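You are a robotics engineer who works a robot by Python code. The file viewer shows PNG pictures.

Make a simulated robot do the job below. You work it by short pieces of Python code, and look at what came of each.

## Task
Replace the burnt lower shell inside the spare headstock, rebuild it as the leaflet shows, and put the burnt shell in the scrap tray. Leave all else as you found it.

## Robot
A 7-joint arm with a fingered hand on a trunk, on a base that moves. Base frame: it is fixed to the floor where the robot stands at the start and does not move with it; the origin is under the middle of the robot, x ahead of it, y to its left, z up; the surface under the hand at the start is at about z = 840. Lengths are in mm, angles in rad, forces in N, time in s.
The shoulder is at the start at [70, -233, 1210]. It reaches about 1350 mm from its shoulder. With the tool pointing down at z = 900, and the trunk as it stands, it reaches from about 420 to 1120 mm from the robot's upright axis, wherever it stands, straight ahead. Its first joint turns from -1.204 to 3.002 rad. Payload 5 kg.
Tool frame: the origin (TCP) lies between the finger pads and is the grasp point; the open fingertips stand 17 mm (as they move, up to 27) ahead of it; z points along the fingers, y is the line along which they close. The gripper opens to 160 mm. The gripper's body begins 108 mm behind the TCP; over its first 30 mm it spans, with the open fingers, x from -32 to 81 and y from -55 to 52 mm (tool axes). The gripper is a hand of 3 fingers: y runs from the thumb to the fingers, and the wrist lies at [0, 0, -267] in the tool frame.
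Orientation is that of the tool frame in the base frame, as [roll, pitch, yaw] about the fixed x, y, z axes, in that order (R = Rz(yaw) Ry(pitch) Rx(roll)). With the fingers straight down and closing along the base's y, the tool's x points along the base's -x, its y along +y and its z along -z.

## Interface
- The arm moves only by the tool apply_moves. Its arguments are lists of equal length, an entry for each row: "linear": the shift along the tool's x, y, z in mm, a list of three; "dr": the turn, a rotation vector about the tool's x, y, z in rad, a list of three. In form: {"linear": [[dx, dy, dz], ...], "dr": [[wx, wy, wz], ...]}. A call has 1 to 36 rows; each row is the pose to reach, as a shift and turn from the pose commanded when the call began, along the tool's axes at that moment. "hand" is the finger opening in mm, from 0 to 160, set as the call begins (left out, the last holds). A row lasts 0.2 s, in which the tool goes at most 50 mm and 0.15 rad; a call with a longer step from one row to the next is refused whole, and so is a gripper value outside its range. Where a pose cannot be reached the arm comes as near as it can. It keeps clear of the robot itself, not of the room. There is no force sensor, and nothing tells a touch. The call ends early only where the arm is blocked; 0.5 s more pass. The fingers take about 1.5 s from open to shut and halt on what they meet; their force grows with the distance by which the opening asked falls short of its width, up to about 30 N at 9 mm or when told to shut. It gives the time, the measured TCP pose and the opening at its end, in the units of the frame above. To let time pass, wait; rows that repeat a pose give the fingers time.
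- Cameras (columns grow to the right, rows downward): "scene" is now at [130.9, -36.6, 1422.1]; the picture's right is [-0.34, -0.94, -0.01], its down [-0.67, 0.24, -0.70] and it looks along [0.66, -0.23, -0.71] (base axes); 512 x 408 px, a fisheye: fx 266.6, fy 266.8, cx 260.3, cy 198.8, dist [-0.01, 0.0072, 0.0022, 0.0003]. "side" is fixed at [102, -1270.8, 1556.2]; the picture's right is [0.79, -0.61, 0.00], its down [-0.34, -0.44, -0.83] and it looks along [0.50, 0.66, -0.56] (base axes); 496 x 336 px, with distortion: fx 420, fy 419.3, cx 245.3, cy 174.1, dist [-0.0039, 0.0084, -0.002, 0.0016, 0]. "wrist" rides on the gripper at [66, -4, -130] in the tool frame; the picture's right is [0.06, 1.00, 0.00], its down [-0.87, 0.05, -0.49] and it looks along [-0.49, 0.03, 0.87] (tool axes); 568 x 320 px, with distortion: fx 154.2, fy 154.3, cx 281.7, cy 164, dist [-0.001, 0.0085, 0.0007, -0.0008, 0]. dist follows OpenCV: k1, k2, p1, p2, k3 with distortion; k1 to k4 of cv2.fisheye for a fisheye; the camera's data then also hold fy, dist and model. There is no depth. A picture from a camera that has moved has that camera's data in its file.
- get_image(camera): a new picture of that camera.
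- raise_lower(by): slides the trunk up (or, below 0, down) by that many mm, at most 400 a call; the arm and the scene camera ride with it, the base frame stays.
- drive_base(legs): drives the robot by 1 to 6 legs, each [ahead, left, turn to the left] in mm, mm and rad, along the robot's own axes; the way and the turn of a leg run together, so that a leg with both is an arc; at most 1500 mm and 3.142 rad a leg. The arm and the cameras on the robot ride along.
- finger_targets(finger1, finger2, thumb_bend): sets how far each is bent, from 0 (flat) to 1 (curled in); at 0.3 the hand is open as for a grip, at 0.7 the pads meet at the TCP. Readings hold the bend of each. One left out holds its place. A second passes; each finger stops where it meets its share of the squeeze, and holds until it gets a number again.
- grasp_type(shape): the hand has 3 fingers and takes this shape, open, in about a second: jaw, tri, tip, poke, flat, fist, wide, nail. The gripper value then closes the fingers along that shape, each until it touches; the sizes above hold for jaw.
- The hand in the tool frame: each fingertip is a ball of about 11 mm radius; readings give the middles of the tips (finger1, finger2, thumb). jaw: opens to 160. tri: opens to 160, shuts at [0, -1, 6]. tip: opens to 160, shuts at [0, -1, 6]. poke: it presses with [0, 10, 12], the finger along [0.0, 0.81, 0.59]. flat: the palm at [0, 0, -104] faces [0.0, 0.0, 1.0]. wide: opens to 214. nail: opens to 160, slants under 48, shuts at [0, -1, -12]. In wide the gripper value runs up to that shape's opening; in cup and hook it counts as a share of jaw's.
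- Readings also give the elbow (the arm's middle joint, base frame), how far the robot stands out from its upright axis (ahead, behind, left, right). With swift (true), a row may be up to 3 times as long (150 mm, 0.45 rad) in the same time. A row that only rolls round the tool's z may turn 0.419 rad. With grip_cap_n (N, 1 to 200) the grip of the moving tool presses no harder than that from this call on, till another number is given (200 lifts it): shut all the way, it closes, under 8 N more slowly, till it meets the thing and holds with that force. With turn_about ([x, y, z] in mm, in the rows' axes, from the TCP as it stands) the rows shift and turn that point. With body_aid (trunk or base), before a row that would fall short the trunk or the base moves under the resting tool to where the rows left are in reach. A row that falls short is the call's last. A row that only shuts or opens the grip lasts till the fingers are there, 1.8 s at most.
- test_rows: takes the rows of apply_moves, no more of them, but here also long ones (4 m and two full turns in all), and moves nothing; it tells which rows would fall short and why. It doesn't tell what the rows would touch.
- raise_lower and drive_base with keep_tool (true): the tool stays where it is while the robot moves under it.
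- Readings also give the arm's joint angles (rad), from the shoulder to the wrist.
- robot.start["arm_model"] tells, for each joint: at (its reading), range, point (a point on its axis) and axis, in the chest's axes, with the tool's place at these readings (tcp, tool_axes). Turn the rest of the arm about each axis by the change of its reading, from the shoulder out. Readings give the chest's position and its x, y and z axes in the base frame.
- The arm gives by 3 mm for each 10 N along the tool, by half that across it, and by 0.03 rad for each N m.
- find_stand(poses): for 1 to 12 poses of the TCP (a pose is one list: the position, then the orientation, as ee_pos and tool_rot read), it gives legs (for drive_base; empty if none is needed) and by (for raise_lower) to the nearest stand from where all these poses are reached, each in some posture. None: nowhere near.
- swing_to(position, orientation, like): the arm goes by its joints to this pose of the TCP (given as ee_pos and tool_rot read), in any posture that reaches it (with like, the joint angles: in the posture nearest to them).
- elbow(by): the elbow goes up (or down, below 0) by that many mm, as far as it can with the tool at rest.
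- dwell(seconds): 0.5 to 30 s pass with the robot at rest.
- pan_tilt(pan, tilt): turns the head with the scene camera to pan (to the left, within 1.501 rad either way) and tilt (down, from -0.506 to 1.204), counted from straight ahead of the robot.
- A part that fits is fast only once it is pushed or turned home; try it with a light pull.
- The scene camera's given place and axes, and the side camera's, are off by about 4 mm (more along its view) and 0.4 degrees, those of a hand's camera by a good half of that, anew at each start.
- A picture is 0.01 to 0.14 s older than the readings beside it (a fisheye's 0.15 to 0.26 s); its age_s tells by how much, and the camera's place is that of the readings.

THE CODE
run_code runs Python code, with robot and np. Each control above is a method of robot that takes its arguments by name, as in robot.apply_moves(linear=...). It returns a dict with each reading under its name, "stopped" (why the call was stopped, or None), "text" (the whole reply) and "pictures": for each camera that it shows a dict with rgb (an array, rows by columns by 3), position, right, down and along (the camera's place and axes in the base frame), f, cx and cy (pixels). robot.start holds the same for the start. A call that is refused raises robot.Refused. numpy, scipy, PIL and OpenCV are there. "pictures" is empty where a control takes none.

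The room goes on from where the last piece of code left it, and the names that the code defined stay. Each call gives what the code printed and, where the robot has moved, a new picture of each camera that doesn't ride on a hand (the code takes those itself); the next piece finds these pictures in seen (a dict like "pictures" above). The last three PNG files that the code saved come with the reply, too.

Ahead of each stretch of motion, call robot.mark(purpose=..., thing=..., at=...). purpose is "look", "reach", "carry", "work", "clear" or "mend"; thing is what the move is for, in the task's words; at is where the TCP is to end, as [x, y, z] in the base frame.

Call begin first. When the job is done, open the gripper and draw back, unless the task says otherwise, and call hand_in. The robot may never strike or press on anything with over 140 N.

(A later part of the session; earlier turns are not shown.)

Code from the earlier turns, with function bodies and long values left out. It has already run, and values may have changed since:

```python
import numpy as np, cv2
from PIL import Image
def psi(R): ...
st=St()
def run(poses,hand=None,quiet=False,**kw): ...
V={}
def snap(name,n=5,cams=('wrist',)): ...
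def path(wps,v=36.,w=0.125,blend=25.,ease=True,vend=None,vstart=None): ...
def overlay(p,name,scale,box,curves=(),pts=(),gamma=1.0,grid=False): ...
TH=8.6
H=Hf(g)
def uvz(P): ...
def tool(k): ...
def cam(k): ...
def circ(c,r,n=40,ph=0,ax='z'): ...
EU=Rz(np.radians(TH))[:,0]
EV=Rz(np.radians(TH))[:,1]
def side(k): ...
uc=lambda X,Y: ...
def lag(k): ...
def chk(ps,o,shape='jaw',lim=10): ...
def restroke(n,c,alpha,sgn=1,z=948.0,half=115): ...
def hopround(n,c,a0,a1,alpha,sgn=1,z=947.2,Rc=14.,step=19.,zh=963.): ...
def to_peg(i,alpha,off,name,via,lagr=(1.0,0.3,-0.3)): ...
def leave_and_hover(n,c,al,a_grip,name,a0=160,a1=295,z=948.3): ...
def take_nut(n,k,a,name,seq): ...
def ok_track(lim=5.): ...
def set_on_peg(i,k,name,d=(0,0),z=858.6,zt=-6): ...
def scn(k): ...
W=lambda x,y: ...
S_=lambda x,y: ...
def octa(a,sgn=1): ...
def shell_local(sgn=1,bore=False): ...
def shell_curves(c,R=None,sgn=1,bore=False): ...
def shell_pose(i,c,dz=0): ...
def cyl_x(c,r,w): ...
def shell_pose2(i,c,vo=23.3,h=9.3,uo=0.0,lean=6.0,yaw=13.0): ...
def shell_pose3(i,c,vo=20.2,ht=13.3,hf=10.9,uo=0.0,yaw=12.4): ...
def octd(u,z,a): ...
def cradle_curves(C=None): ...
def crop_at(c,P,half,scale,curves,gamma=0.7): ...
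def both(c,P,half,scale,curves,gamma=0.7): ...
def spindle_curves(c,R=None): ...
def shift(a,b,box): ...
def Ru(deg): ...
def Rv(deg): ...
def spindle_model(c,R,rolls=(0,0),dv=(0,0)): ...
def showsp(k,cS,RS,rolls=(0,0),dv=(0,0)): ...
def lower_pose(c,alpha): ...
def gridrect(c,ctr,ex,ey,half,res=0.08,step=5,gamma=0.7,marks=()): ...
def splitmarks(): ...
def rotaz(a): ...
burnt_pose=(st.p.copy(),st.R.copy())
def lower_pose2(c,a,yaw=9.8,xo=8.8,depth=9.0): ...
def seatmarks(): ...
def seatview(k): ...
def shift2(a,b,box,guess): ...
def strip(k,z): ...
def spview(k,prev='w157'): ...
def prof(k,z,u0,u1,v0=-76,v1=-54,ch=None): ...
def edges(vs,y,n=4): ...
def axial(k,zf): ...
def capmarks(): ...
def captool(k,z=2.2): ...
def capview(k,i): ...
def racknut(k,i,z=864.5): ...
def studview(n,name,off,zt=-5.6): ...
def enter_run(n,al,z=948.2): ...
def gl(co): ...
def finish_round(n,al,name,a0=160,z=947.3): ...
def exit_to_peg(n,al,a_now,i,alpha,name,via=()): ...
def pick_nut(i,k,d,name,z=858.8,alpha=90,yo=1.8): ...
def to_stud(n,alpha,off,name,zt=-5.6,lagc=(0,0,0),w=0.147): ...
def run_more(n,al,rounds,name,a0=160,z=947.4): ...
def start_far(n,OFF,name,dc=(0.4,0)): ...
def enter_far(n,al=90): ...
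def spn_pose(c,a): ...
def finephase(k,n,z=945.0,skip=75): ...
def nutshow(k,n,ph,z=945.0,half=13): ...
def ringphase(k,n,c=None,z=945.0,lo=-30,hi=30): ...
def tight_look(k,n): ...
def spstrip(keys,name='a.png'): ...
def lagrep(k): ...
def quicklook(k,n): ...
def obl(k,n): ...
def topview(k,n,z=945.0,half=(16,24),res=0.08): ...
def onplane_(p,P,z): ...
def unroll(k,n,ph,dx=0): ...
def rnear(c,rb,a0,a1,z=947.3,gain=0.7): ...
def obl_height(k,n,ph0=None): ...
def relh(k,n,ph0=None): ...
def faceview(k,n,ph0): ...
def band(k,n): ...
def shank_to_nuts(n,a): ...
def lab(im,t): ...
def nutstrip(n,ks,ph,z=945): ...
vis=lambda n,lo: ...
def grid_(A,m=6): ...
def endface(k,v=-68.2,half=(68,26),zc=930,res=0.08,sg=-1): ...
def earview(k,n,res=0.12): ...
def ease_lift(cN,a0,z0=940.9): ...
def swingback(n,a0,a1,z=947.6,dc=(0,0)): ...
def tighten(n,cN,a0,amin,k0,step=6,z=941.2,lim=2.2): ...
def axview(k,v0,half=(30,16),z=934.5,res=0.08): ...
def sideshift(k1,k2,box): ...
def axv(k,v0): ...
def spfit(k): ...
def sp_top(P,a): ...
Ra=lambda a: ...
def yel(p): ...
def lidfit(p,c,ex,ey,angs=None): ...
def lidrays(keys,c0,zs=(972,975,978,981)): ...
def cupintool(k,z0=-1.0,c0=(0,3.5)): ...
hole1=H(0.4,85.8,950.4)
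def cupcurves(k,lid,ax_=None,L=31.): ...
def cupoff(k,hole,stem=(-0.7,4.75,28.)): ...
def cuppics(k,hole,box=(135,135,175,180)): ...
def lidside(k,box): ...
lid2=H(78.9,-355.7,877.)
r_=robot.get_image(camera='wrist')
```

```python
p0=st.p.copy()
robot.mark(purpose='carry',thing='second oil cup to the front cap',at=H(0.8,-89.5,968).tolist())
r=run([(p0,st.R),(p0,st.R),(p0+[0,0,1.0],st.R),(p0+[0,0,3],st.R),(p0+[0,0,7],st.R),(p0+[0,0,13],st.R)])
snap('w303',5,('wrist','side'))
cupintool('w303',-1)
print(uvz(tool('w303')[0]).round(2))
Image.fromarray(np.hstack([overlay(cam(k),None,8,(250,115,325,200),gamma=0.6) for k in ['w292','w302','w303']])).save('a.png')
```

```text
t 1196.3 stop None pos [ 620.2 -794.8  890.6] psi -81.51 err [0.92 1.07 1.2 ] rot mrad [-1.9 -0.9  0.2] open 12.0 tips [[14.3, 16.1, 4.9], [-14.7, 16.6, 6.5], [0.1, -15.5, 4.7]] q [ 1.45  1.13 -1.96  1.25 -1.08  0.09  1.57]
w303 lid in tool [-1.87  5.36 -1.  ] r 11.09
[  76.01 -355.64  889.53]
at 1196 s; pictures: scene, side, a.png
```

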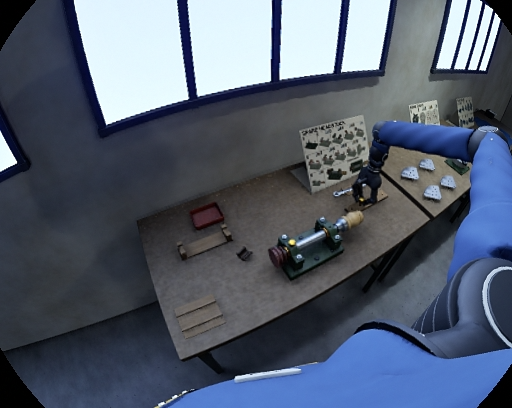

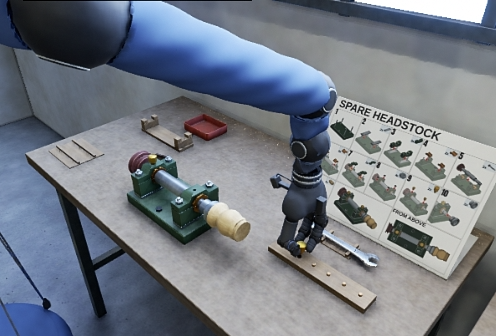

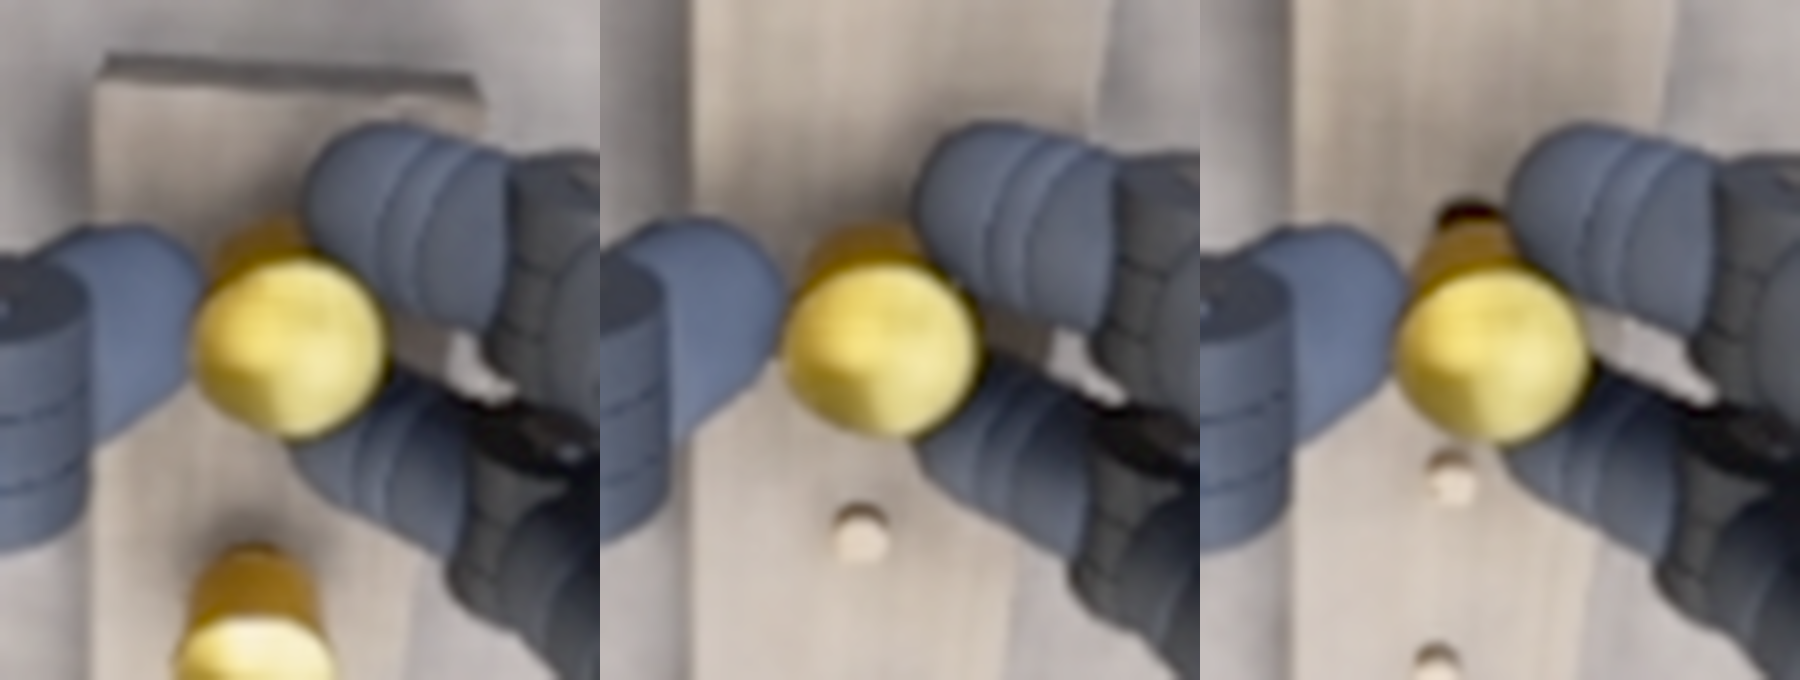

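```python
hole2=H(0.8,-84.7,950.4)
hv=H(-4.2,-83.8,991)
ps=path([(H(75.5,-355.7,925),st.R),(H(62,-300,1003),st.R),(H(-4.2,-83.8,1008),st.R),(hv,st.R)],v=40,blend=25,vstart=[0.3,0.6],vend=[0.6,0.3,0.12])
chk(ps,12)
for p,R in ps: print(uvz(p).round(1))
r=run(ps)
k='w304'; snap(k,6,('wrist','side'))
cupintool(k,-1); cupoff(k,hole2,(-1.0,5.1,26)); cuppics(k,hole2,(165,160,205,205))
```

```text
[  75.5 -355.7  900.5]
[  75.1 -353.9  922.6]
[  70.5 -335.   954. ]
[  65.3 -313.6  983.9]
[  57.  -283.9 1002.8]
[  46.2 -248.5 1004.2]
[  35.4 -213.  1005. ]
[  24.5 -177.5 1005.8]
[  13.6 -142.  1006.7]
[   2.8 -106.6 1007.5]
[  -3.6  -85.7 1006.1]
[ -4.2 -83.8 995.5]
[ -4.2 -83.8 991. ]
t 1199.2 stop None pos [ 499.2 -538.   990.9] psi -81.51 err [-1.16  0.7  -0.1 ] rot mrad [-2.2  1.3  0.2] open 10.5 tips [[14.6, 14.6, 5.3], [-15.1, 16.2, 6.5], [-0.3, -16.3, 4.5]] q [ 1.59  1.22 -1.92  1.99 -1.27 -0.14  2.17]
w304 lid in tool [-2.16  5.17 -1.  ] r 11.15
w304 tip [  0.2  -84.78 964.85] hole-tip (u,v) [0.6  0.08] lag [-0.65 -0.01 -0.15] meas [-1.16  0.7  -0.1 ]
at 1199 s; pictures: scene, side, a.png
```

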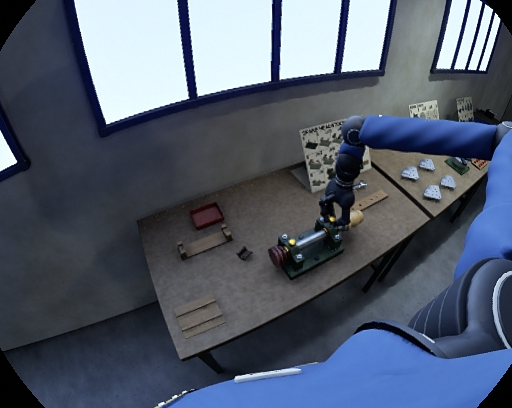

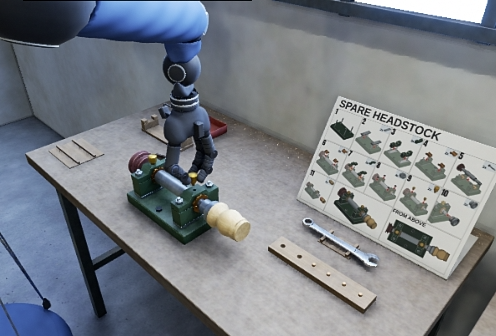

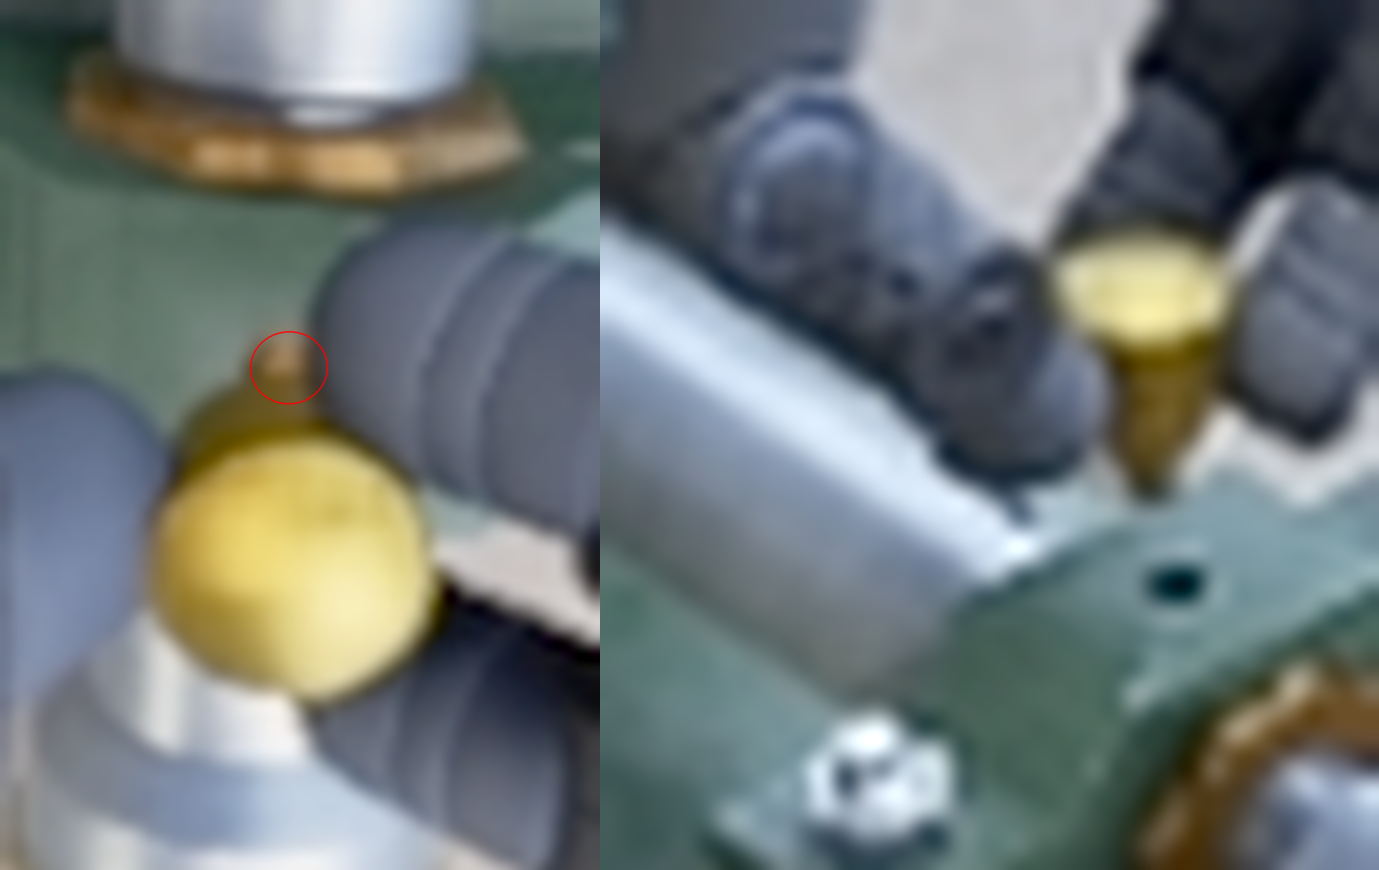

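```python
rows=[]
for k,h,box in [('w293',hole1,(135,130,175,175)),('w294',hole1,(135,130,175,175)),('w304',hole2,(165,158,205,203))]:
    cupintool(k,-1)
    cupoff(k,h,(-0.3,4.75,26))
    pt,Rt=tool(k); tip=pt+Rt@np.array([-0.3,4.75,26])
    a=overlay(cam(k),None,10,(262,117,312,177),curves=[circ(h,3.8)],gamma=0.6)
    b=overlay(side(k),None,13.34,box,gamma=0.7,curves=[circ(h,3.8),circ(tip,3.0)])
    rows.append(np.vstack([a[:600,:500],b[:600,:500]]))
Image.fromarray(np.hstack(rows)).save('a.png')
```

```text
w293 lid in tool [-1.12  4.85 -1.  ] r 11.20
w293 tip [ -0.08  85.25 965.03] hole-tip (u,v) [0.48 0.55] lag [-0.57 -0.8   0.04] meas [-0.47 -0.06 -0.6 ]
w294 lid in tool [-1.02  4.91 -1.  ] r 11.18
w294 tip [  0.75  86.5  955.75] hole-tip (u,v) [-0.35 -0.7 ] lag [-0.22 -0.25 -0.24] meas [-0.64  0.14 -1.  ]
w304 lid in tool [-2.16  5.17 -1.  ] r 11.15
w304 tip [ -0.15 -84.08 964.85] hole-tip (u,v) [ 0.95 -0.62] lag [-0.65 -0.01 -0.15] meas [-1.16  0.7  -0.1 ]
at 1199 s; pictures: a.png
```

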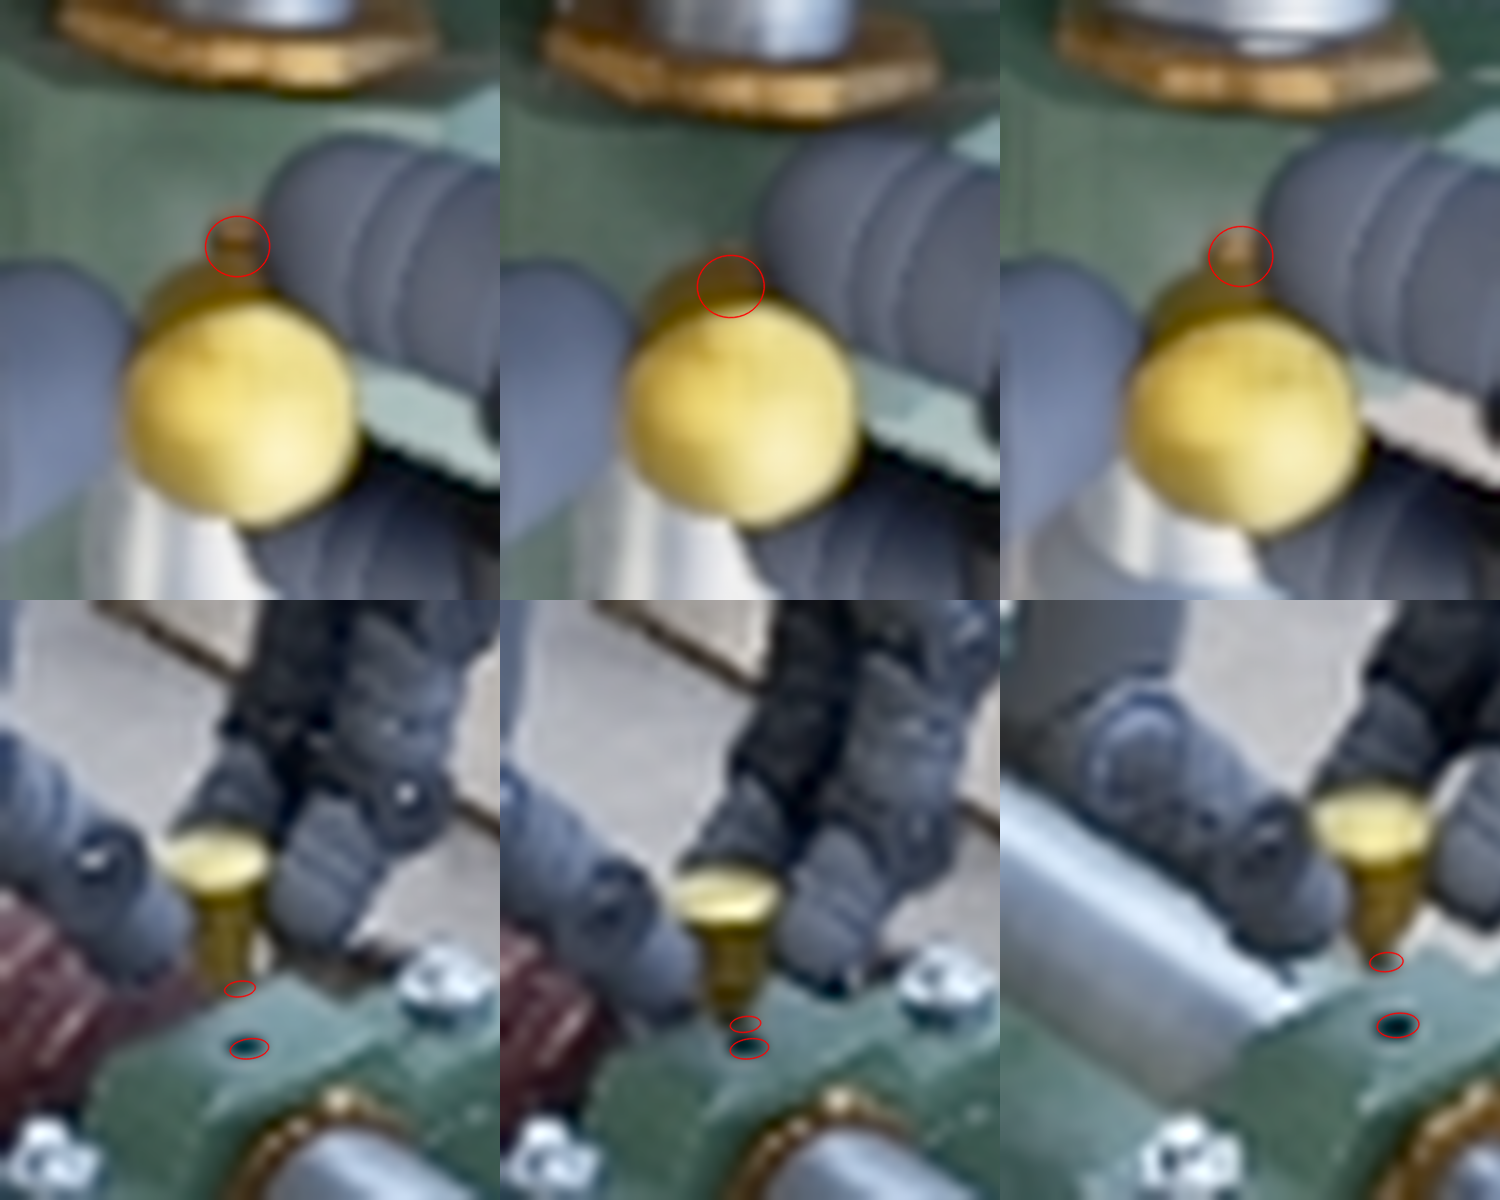

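```python
t_=H(-3.5,-84.4,978.5)
ps=path([(t_+[0,0,5],st.R),(t_,st.R)],v=5,blend=3,vstart=[0.6],vend=[0.5])
r=run(ps)
k='w305'; snap(k,6,('wrist','side'))
cupintool(k,-1); cupoff(k,hole2,(-1.0,5.1,26))
rows=[]
for k,h,box in [('w294',hole1,(135,130,175,175)),('w295',hole1,(135,130,175,175)),('w305',hole2,(165,158,205,203))]:
    pt,Rt=tool(k); tip=pt+Rt@np.array([-0.3,4.75,26])
    a=overlay(cam(k),None,10,(262,117,312,177),curves=[circ(h,3.8)],gamma=0.6)
    b=overlay(side(k),None,13.34,box,gamma=0.7)
    rows.append(np.vstack([a[:600,:500],b[:600,:500]]))
Image.fromarray(np.hstack(rows)).save('a.png')
```

```text
t 1200.2 stop None pos [ 502.7 -538.8  979.1] psi -81.51 err [1.56 0.39 0.6 ] rot mrad [-2.2  1.3  0.2] open 10.5 tips [[14.6, 14.6, 5.3], [-15.1, 16.2, 6.5], [-0.3, -16.3, 4.5]] q [ 1.57  1.22 -1.93  1.98 -1.25 -0.15  2.16]
w305 lid in tool [-1.99  5.24 -1.  ] r 11.19
w305 tip [  1.76 -85.42 952.86] hole-tip (u,v) [-0.96  0.72] lag [0.24 0.04 0.37] meas [1.56 0.39 0.6 ]
at 1200 s; pictures: scene, side, a.png
```

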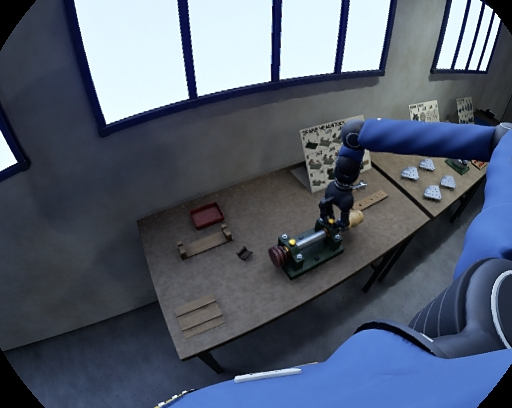

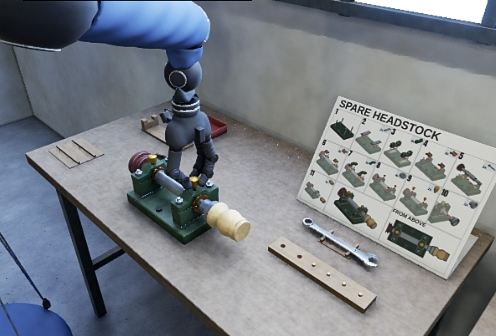

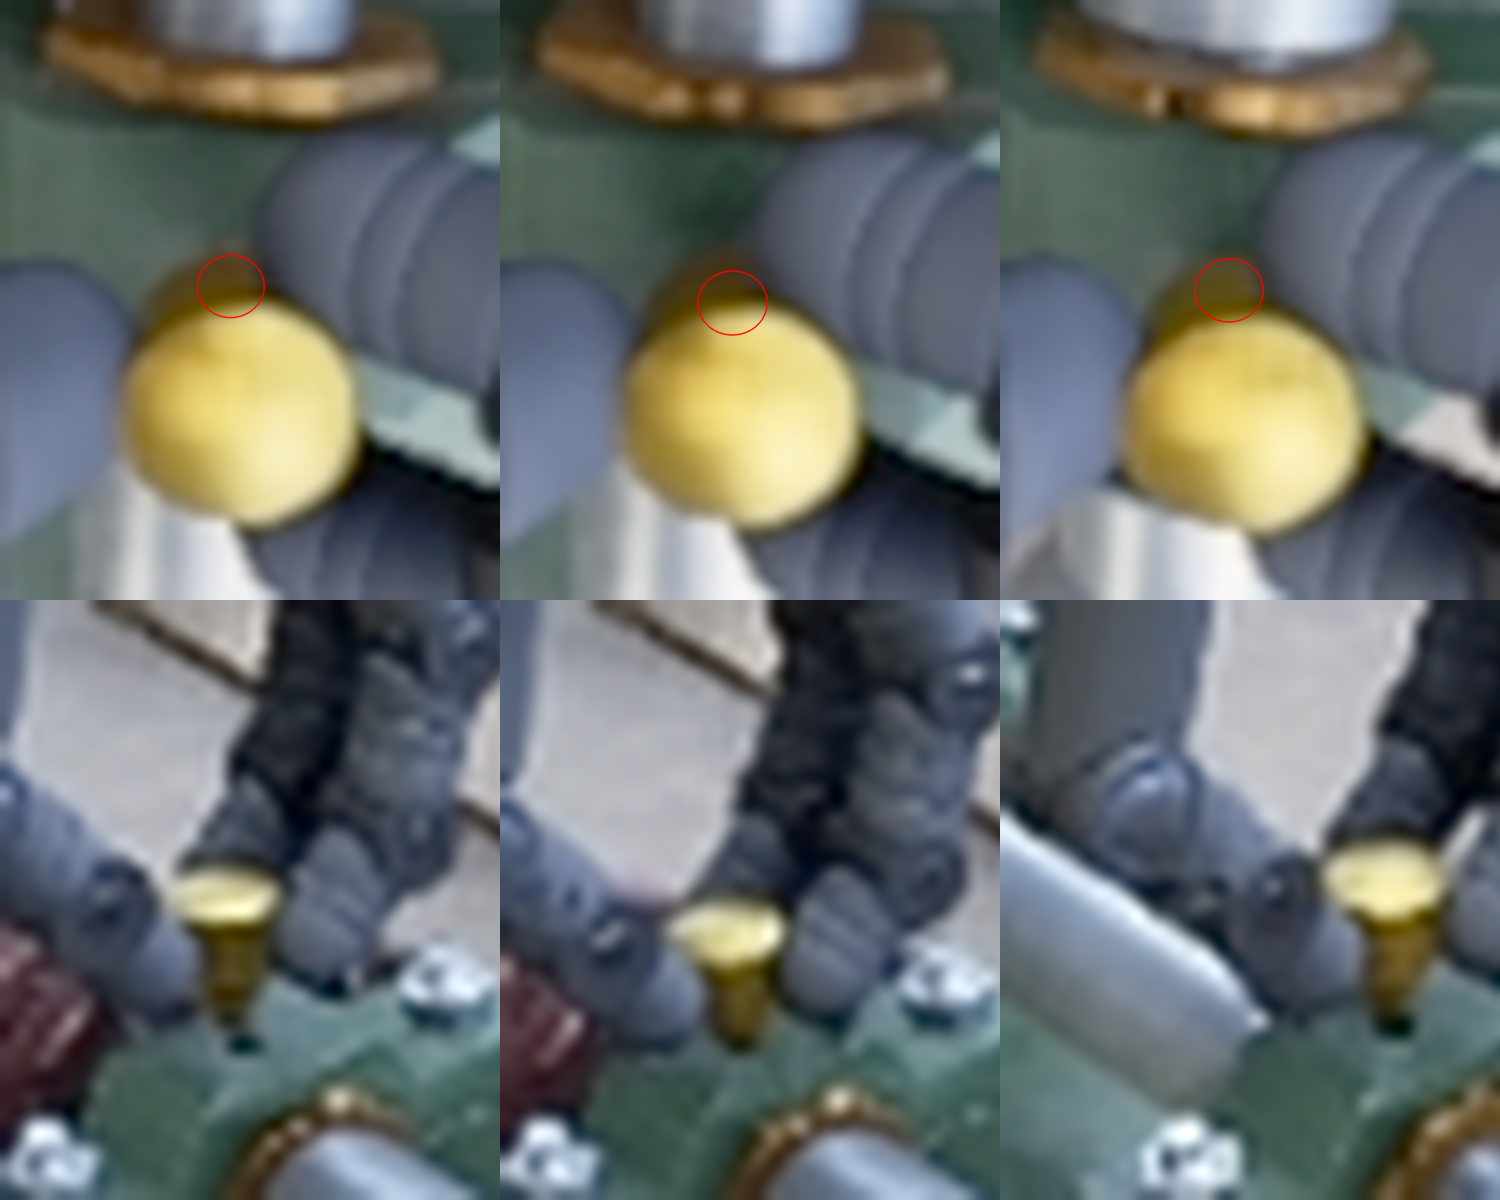

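```python
robot.mark(purpose='work',thing='second oil cup (press into the front cap)',at=H(-3.8,-84.2,968).tolist())
t_=H(-3.8,-84.2,972.5)
p0=st.p.copy()
r=run([(p0+(t_-p0)*f,st.R) for f in (0.25,0.5,0.72,0.9,1.0)])
k='w306'; snap(k,6,('wrist','side'))
cupintool(k,-1); cupoff(k,hole2,(-1.0,5.1,26))
rows=[]
for k,h,box in [('w3',hole2,(165,158,205,203)),('w305',hole2,(165,158,205,203)),('w306',hole2,(165,158,205,203))]:
    a=overlay(cam(k),None,10,(262,117,312,177),curves=[circ(h,3.8)],gamma=0.6)
    b=overlay(side(k),None,13.34,box,gamma=0.7)
    rows.append(np.vstack([a[:600,:500],b[:600,:500]]))
    print(k,lidside(k,(185,172,201,188)))
Image.fromarray(np.hstack(rows)).save('a.png')
```

```text
t 1201.7 stop None pos [ 501.5 -539.6  972.1] psi -81.51 err [ 0.69 -0.56 -0.4 ] rot mrad [-3.9 -1.2  0.2] open 11.2 tips [[15.3, 14.8, 5.7], [-15.1, 16.2, 6.5], [0.6, -14.9, 3.4]] q [ 1.56  1.22 -1.93  1.98 -1.24 -0.15  2.16]
w306 lid in tool [-2.25  5.26 -1.  ] r 11.39
w306 tip [  1.69 -85.79 946.08] hole-tip (u,v) [-0.89  1.09] lag [ 0.46 -0.44 -0.43] meas [ 0.69 -0.56 -0.4 ]
w3 (np.float64(194.36), np.float64(182.28))
w305 (np.float64(193.5), np.float64(178.79))
w306 (np.float64(193.47), np.float64(180.73))
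at 1204 s; pictures: scene, side, a.png
```

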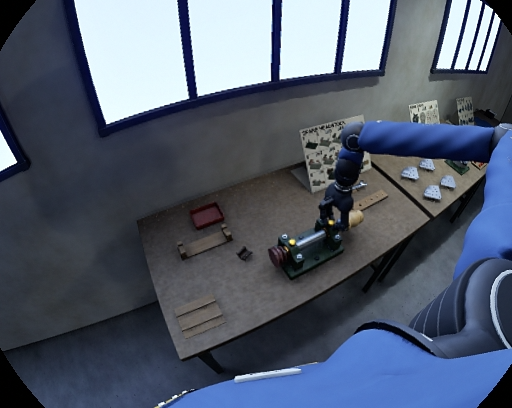

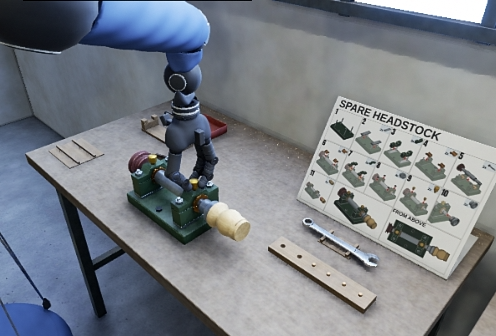

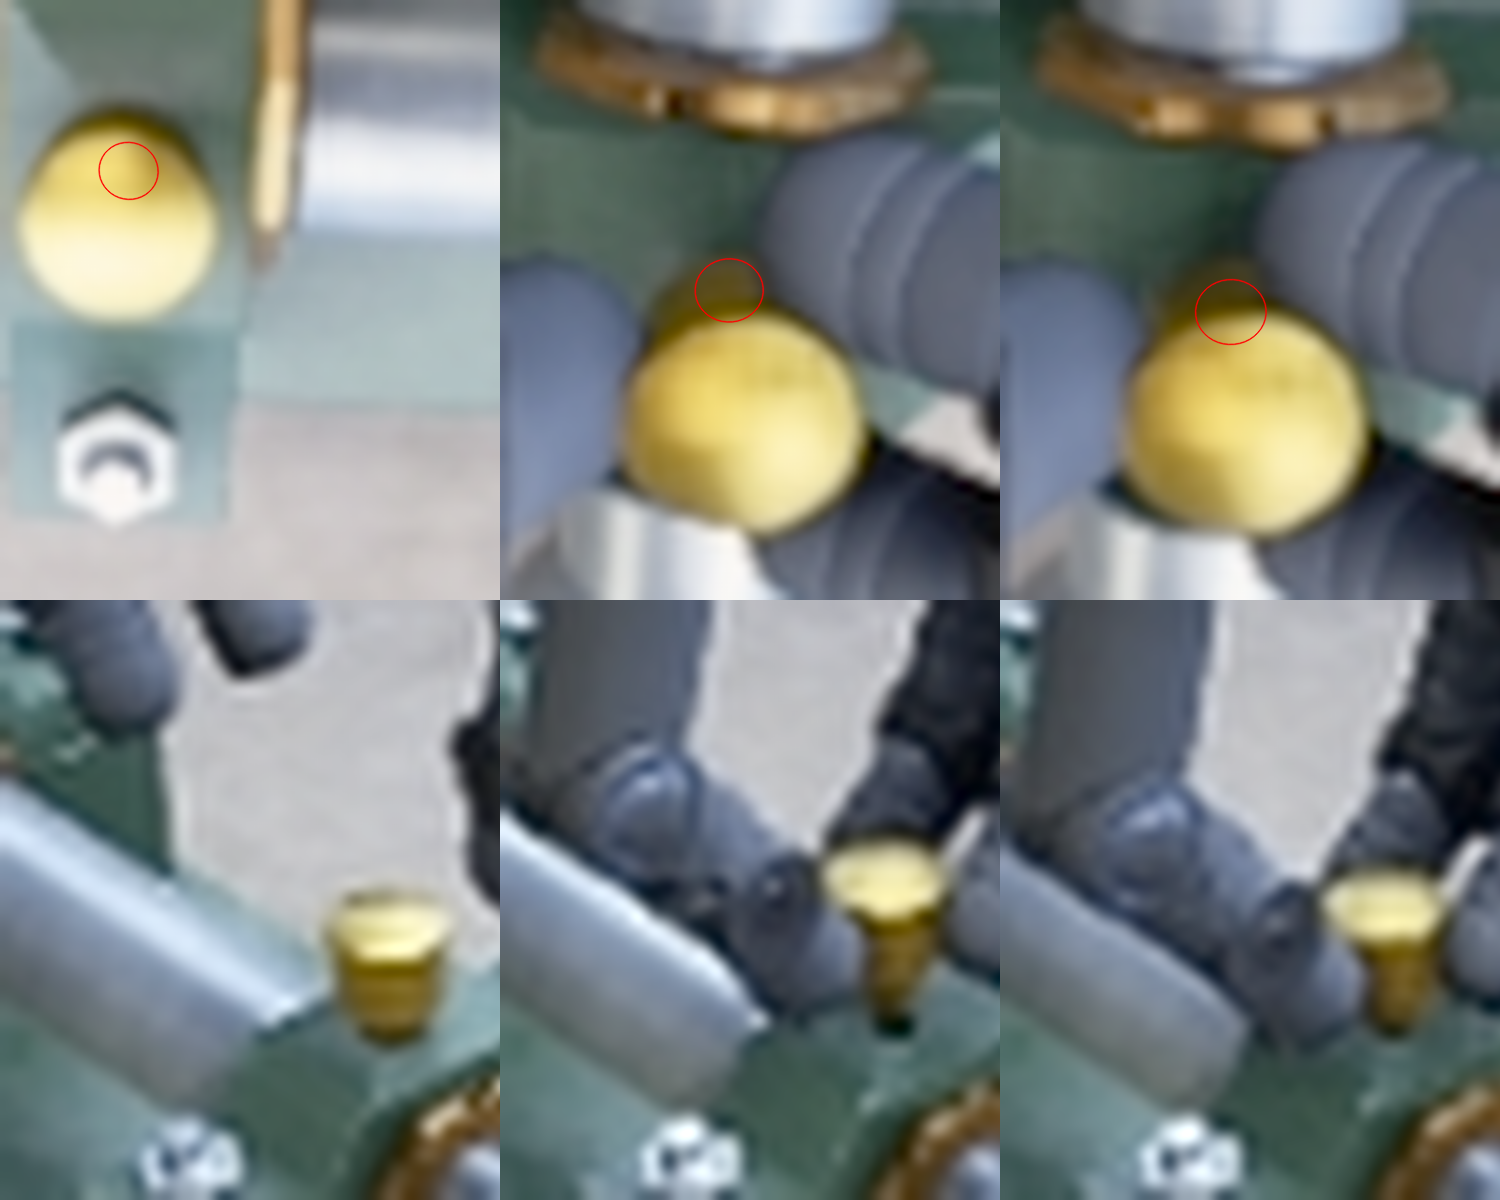

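```python
t_=H(-3.9,-84.1,965.5)
p0=st.p.copy()
r=run([(p0+(t_-p0)*f,st.R) for f in (0.2,0.4,0.6,0.78,0.92,1.0)],grip_cap_n=20)
k='w307'; snap(k,6,('wrist','side'))
cupintool(k,-3); cupoff(k,hole2,(-1.0,5.1,26))
rows=[]
for k,h,box in [('w3',hole2,(175,165,212,202)),('w306',hole2,(175,165,212,202)),('w307',hole2,(175,165,212,202))]:
    a=overlay(cam(k),None,10,(262,117,312,177),curves=[circ(h,3.8)],gamma=0.6)
    b=overlay(side(k),None,13.6,box,gamma=0.7)
    rows.append(np.vstack([a[:600,:500],b[:500,:500]]))
    print(k,lidside(k,(185,172,201,188)))
Image.fromarray(np.hstack(rows)).save('a.png')
```

```text
t 1209.0 stop None pos [ 500.7 -538.8  967.6] psi -81.45 err [0.   0.15 2.1 ] rot mrad [-3.6 -3.2  1.2] open 11.2 tips [[15.3, 14.8, 5.7], [-15.3, 16.2, 5.1], [0.6, -14.9, 3.4]] q [ 1.55  1.22 -1.93  1.97 -1.23 -0.16  2.16]
w307 lid in tool [-1.46  5.45 -3.  ] r 11.28
w307 tip [  1.34 -85.42 941.15] hole-tip (u,v) [-0.54  0.72] lag [ 0.14 -0.22  1.64] meas [0.   0.15 2.1 ]
w3 (np.float64(194.36), np.float64(182.28))
w306 (np.float64(193.47), np.float64(180.73))
w307 (np.float64(193.9), np.float64(182.38))
at 1211 s; pictures: scene, side, a.png
```

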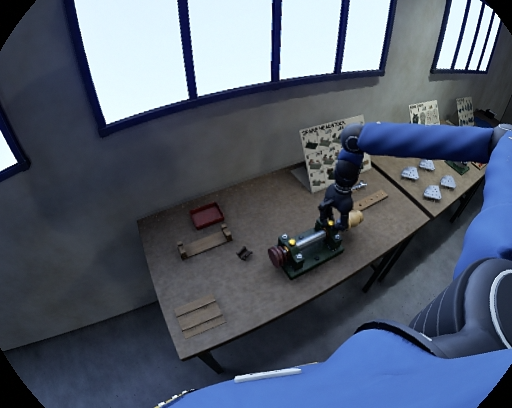

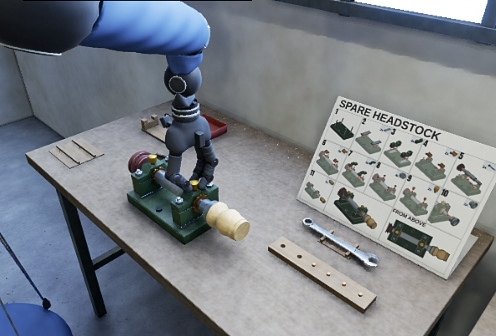

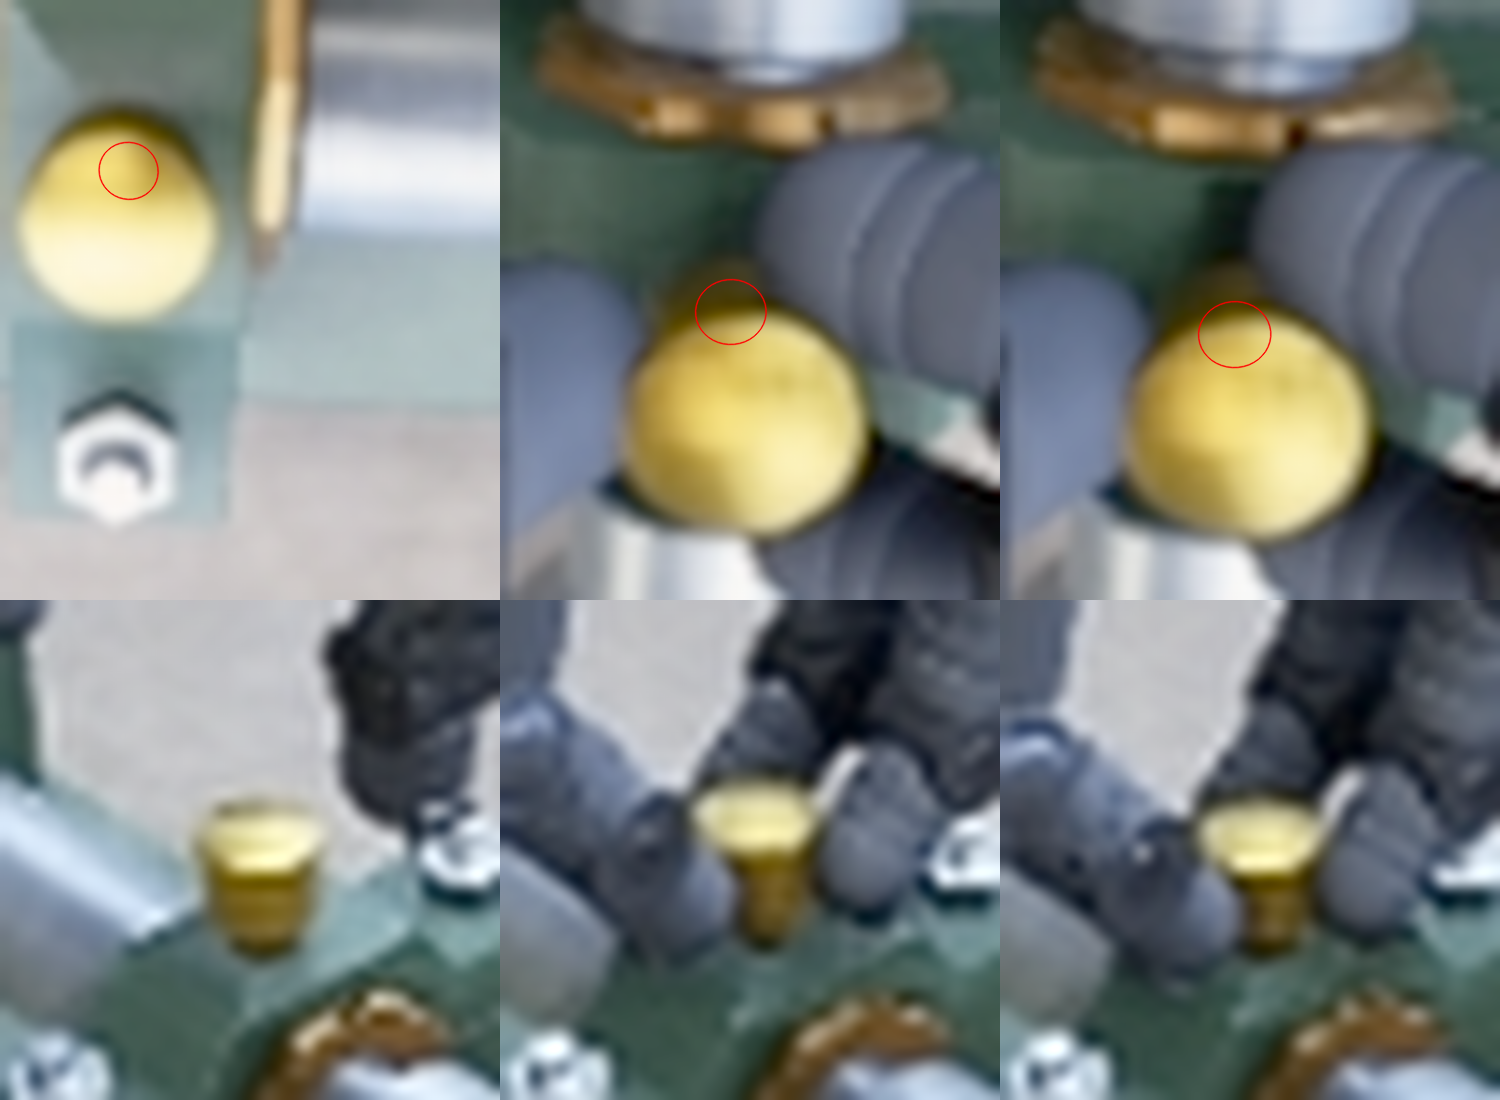

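```python
tgt=st.p+np.array([0,0,3.8])
robot.mark(purpose='work',thing='oil cup in the front cap (light pull)',at=tgt.tolist())
p0=st.p.copy()
r=run([(p0+[0,0,1.5],st.R),(p0+[0,0,2.8],st.R),(tgt,st.R)])
snap('w308',6,('wrist','side'))
for k in ['w307','w308']:
    pt,Rt=tool(k); print(k,uvz(pt).round(2),'cmd',uvz(V[k]['cmd'][0]).round(2),'meas',uvz(V[k]['ee']).round(2),lidside(k,(185,172,201,188)))
    cupintool(k,-3)
```

```text
t 1211.7 stop None pos [ 500.5 -539.   967.7] psi -81.57 err [-0.2  -0.05 -1.6 ] rot mrad [-2.1  0.3 -0.8] open 11.3 tips [[15.3, 14.8, 5.7], [-15.3, 16.2, 5.1], [0.6, -14.9, 3.4]] q [ 1.55  1.22 -1.93  1.97 -1.23 -0.16  2.16]
w307 [ -3.79 -84.34 967.14] cmd [ -3.9 -84.1 965.5] meas [ -3.88 -83.95 967.6 ] (np.float64(193.9), np.float64(182.38))
w307 lid in tool [-1.46  5.45 -3.  ] r 11.28
w308 [ -4.14 -84.38 968.11] cmd [ -3.9 -84.1 969.3] meas [ -4.1  -84.12 967.7 ] (np.float64(193.82), np.float64(182.41))
w308 lid in tool [-1.31  5.48 -3.  ] r 11.27
at 1214 s; pictures: scene, side
```

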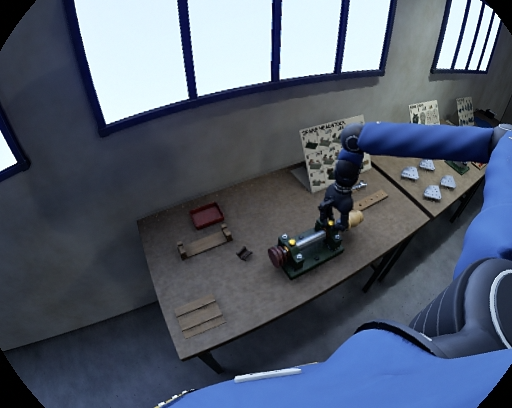

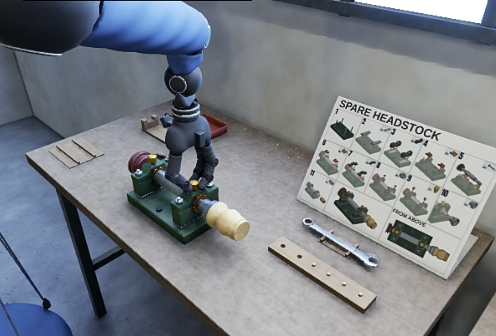

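```python
print(uvz(burnt_pose[0]),psi(burnt_pose[1])-np.degrees(TH) if TH<1 else psi(burnt_pose[1])-TH, burnt_pose[1].round(3))
pt,Rt=tool('w169'); print(uvz(pt),V['w169']['tips'])
cb=H(105,220,863.6)
g=lower_pose2(cb,22,yaw=9.8,xo=8.8,depth=8.4); print(uvz(g[0]),psi(g[1]),g[1].round(3))
print([k for k in V if k.startswith('w16') or k.startswith('w17')])
```

```text
[112.07 223.42 859.25] 22.000000000000004 [[-0.86 -0.51  0.  ]
 [-0.51  0.86  0.  ]
 [ 0.    0.   -1.  ]]
[111.73 224.09 859.17] [[ 15.7  38.7   5.5]
 [-14.8  41.8   6. ]
 [  0.  -41.1   4.9]]
[113.16 223.3  860.6 ] 40.28005278848209 [[-0.76 -0.65  0.  ]
 [-0.65  0.76  0.  ]
 [ 0.    0.   -1.  ]]
['w16', 'w16_side', 'w17', 'w160', 'w160_side', 'w161', 'w161_side', 'w161_scene', 'w162', 'w162_side', 'w163', 'w163_side', 'w164', 'w164_side', 'w165', 'w165_side', 'w166', 'w167', 'w167_side', 'w168', 'w168_scene', 'w169', 'w170', 'w170_scene', 'w171', 'w172', 'w173', 'w174', 'w175', 'w176', 'w177', 'w178', 'w179']
at 1214 s; pictures: none, as the robot has not moved
```

```python
snap('w308',8,('scene','side'))
Rn=rotaz(22)
ims=[gridrect(cam(k),cb,Rn[:,0],Rn[:,1],45,res=0.15,marks=splitmarks()) for k in ['w168','w169','w170']]
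Image.fromarray(np.hstack(ims)).save('a.png')
sc=V['w308_scene']
Image.fromarray(np.hstack([overlay(sc,None,8,(170,190,270,275),gamma=0.7),overlay(side('w308'),None,8,(135,95,235,180),gamma=0.7)])).save('b.png')
for k in ['w166','w167','w168','w169','w170','w171','w172']:
    pt,Rt=tool(k); print(k,uvz(pt).round(1),round(psi(Rt)-TH,1),V[k]['tips'].tolist())
```

```text
w166 [  8.6  85.5 914.8] 0.1 [[15.3, 28.6, 6.0], [-15.1, 29.6, 5.5], [0.0, -30.5, 5.6]]
w167 [  7.9  84.9 945.2] 0.2 [[15.3, 28.6, 6.0], [-15.1, 29.6, 5.5], [0.0, -30.5, 5.6]]
w168 [112.  223.4 860. ] 22.2 [[15.3, 28.6, 6.0], [-15.1, 29.6, 5.5], [0.0, -30.5, 5.6]]
w169 [111.7 224.1 859.2] 22.2 [[15.7, 38.7, 5.5], [-14.8, 41.8, 6.0], [0.0, -41.1, 4.9]]
w170 [276.  517.8 886.5] 61.9 [[15.7, 38.7, 5.5], [-14.9, 40.0, 5.6], [0.0, -41.1, 4.9]]
w171 [276.  516.9 861.3] 59.7 [[14.6, 26.8, 6.4], [-14.5, 28.7, 5.8], [-0.1, -27.5, 4.8]]
w172 [275.9 522.2 873.4] 59.7 [[14.9, 23.0, 5.3], [-14.9, 24.5, 5.5], [0.0, -24.7, 4.2]]
at 1220 s; pictures: a.png, b.png
```

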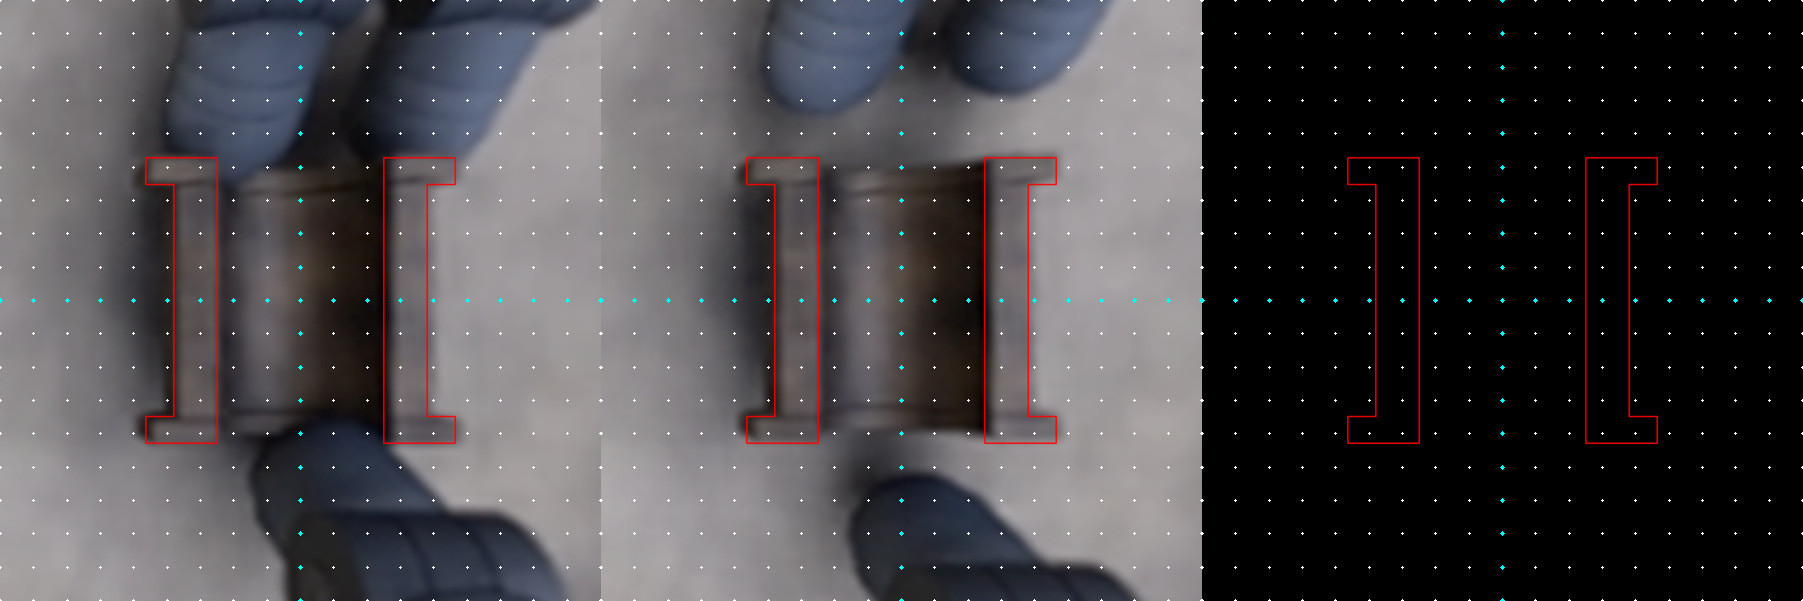

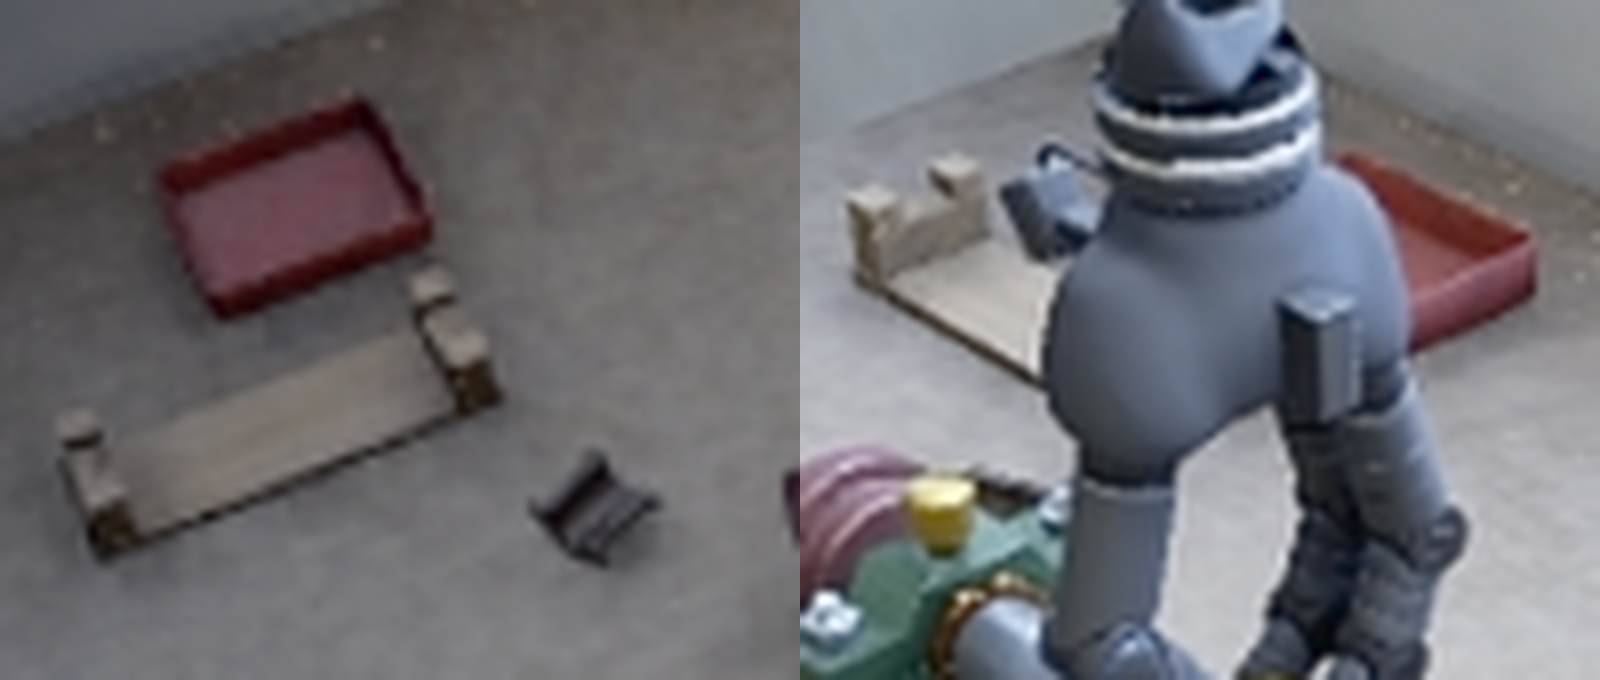

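```python
ims=[]
for z in (862.,868.):
    ims.append(np.hstack([gridrect(c,H(351,290,z),-EV,EU,(90,75),res=0.25,step=10) for c in (sc,side('w301'))]))
Image.fromarray(np.vstack(ims)).save('a.png')
Image.fromarray(overlay(side('w301'),None,14,(178,108,238,148),gamma=0.7)).save('b.png')
```

```text
at 1220 s; pictures: a.png, b.png
```

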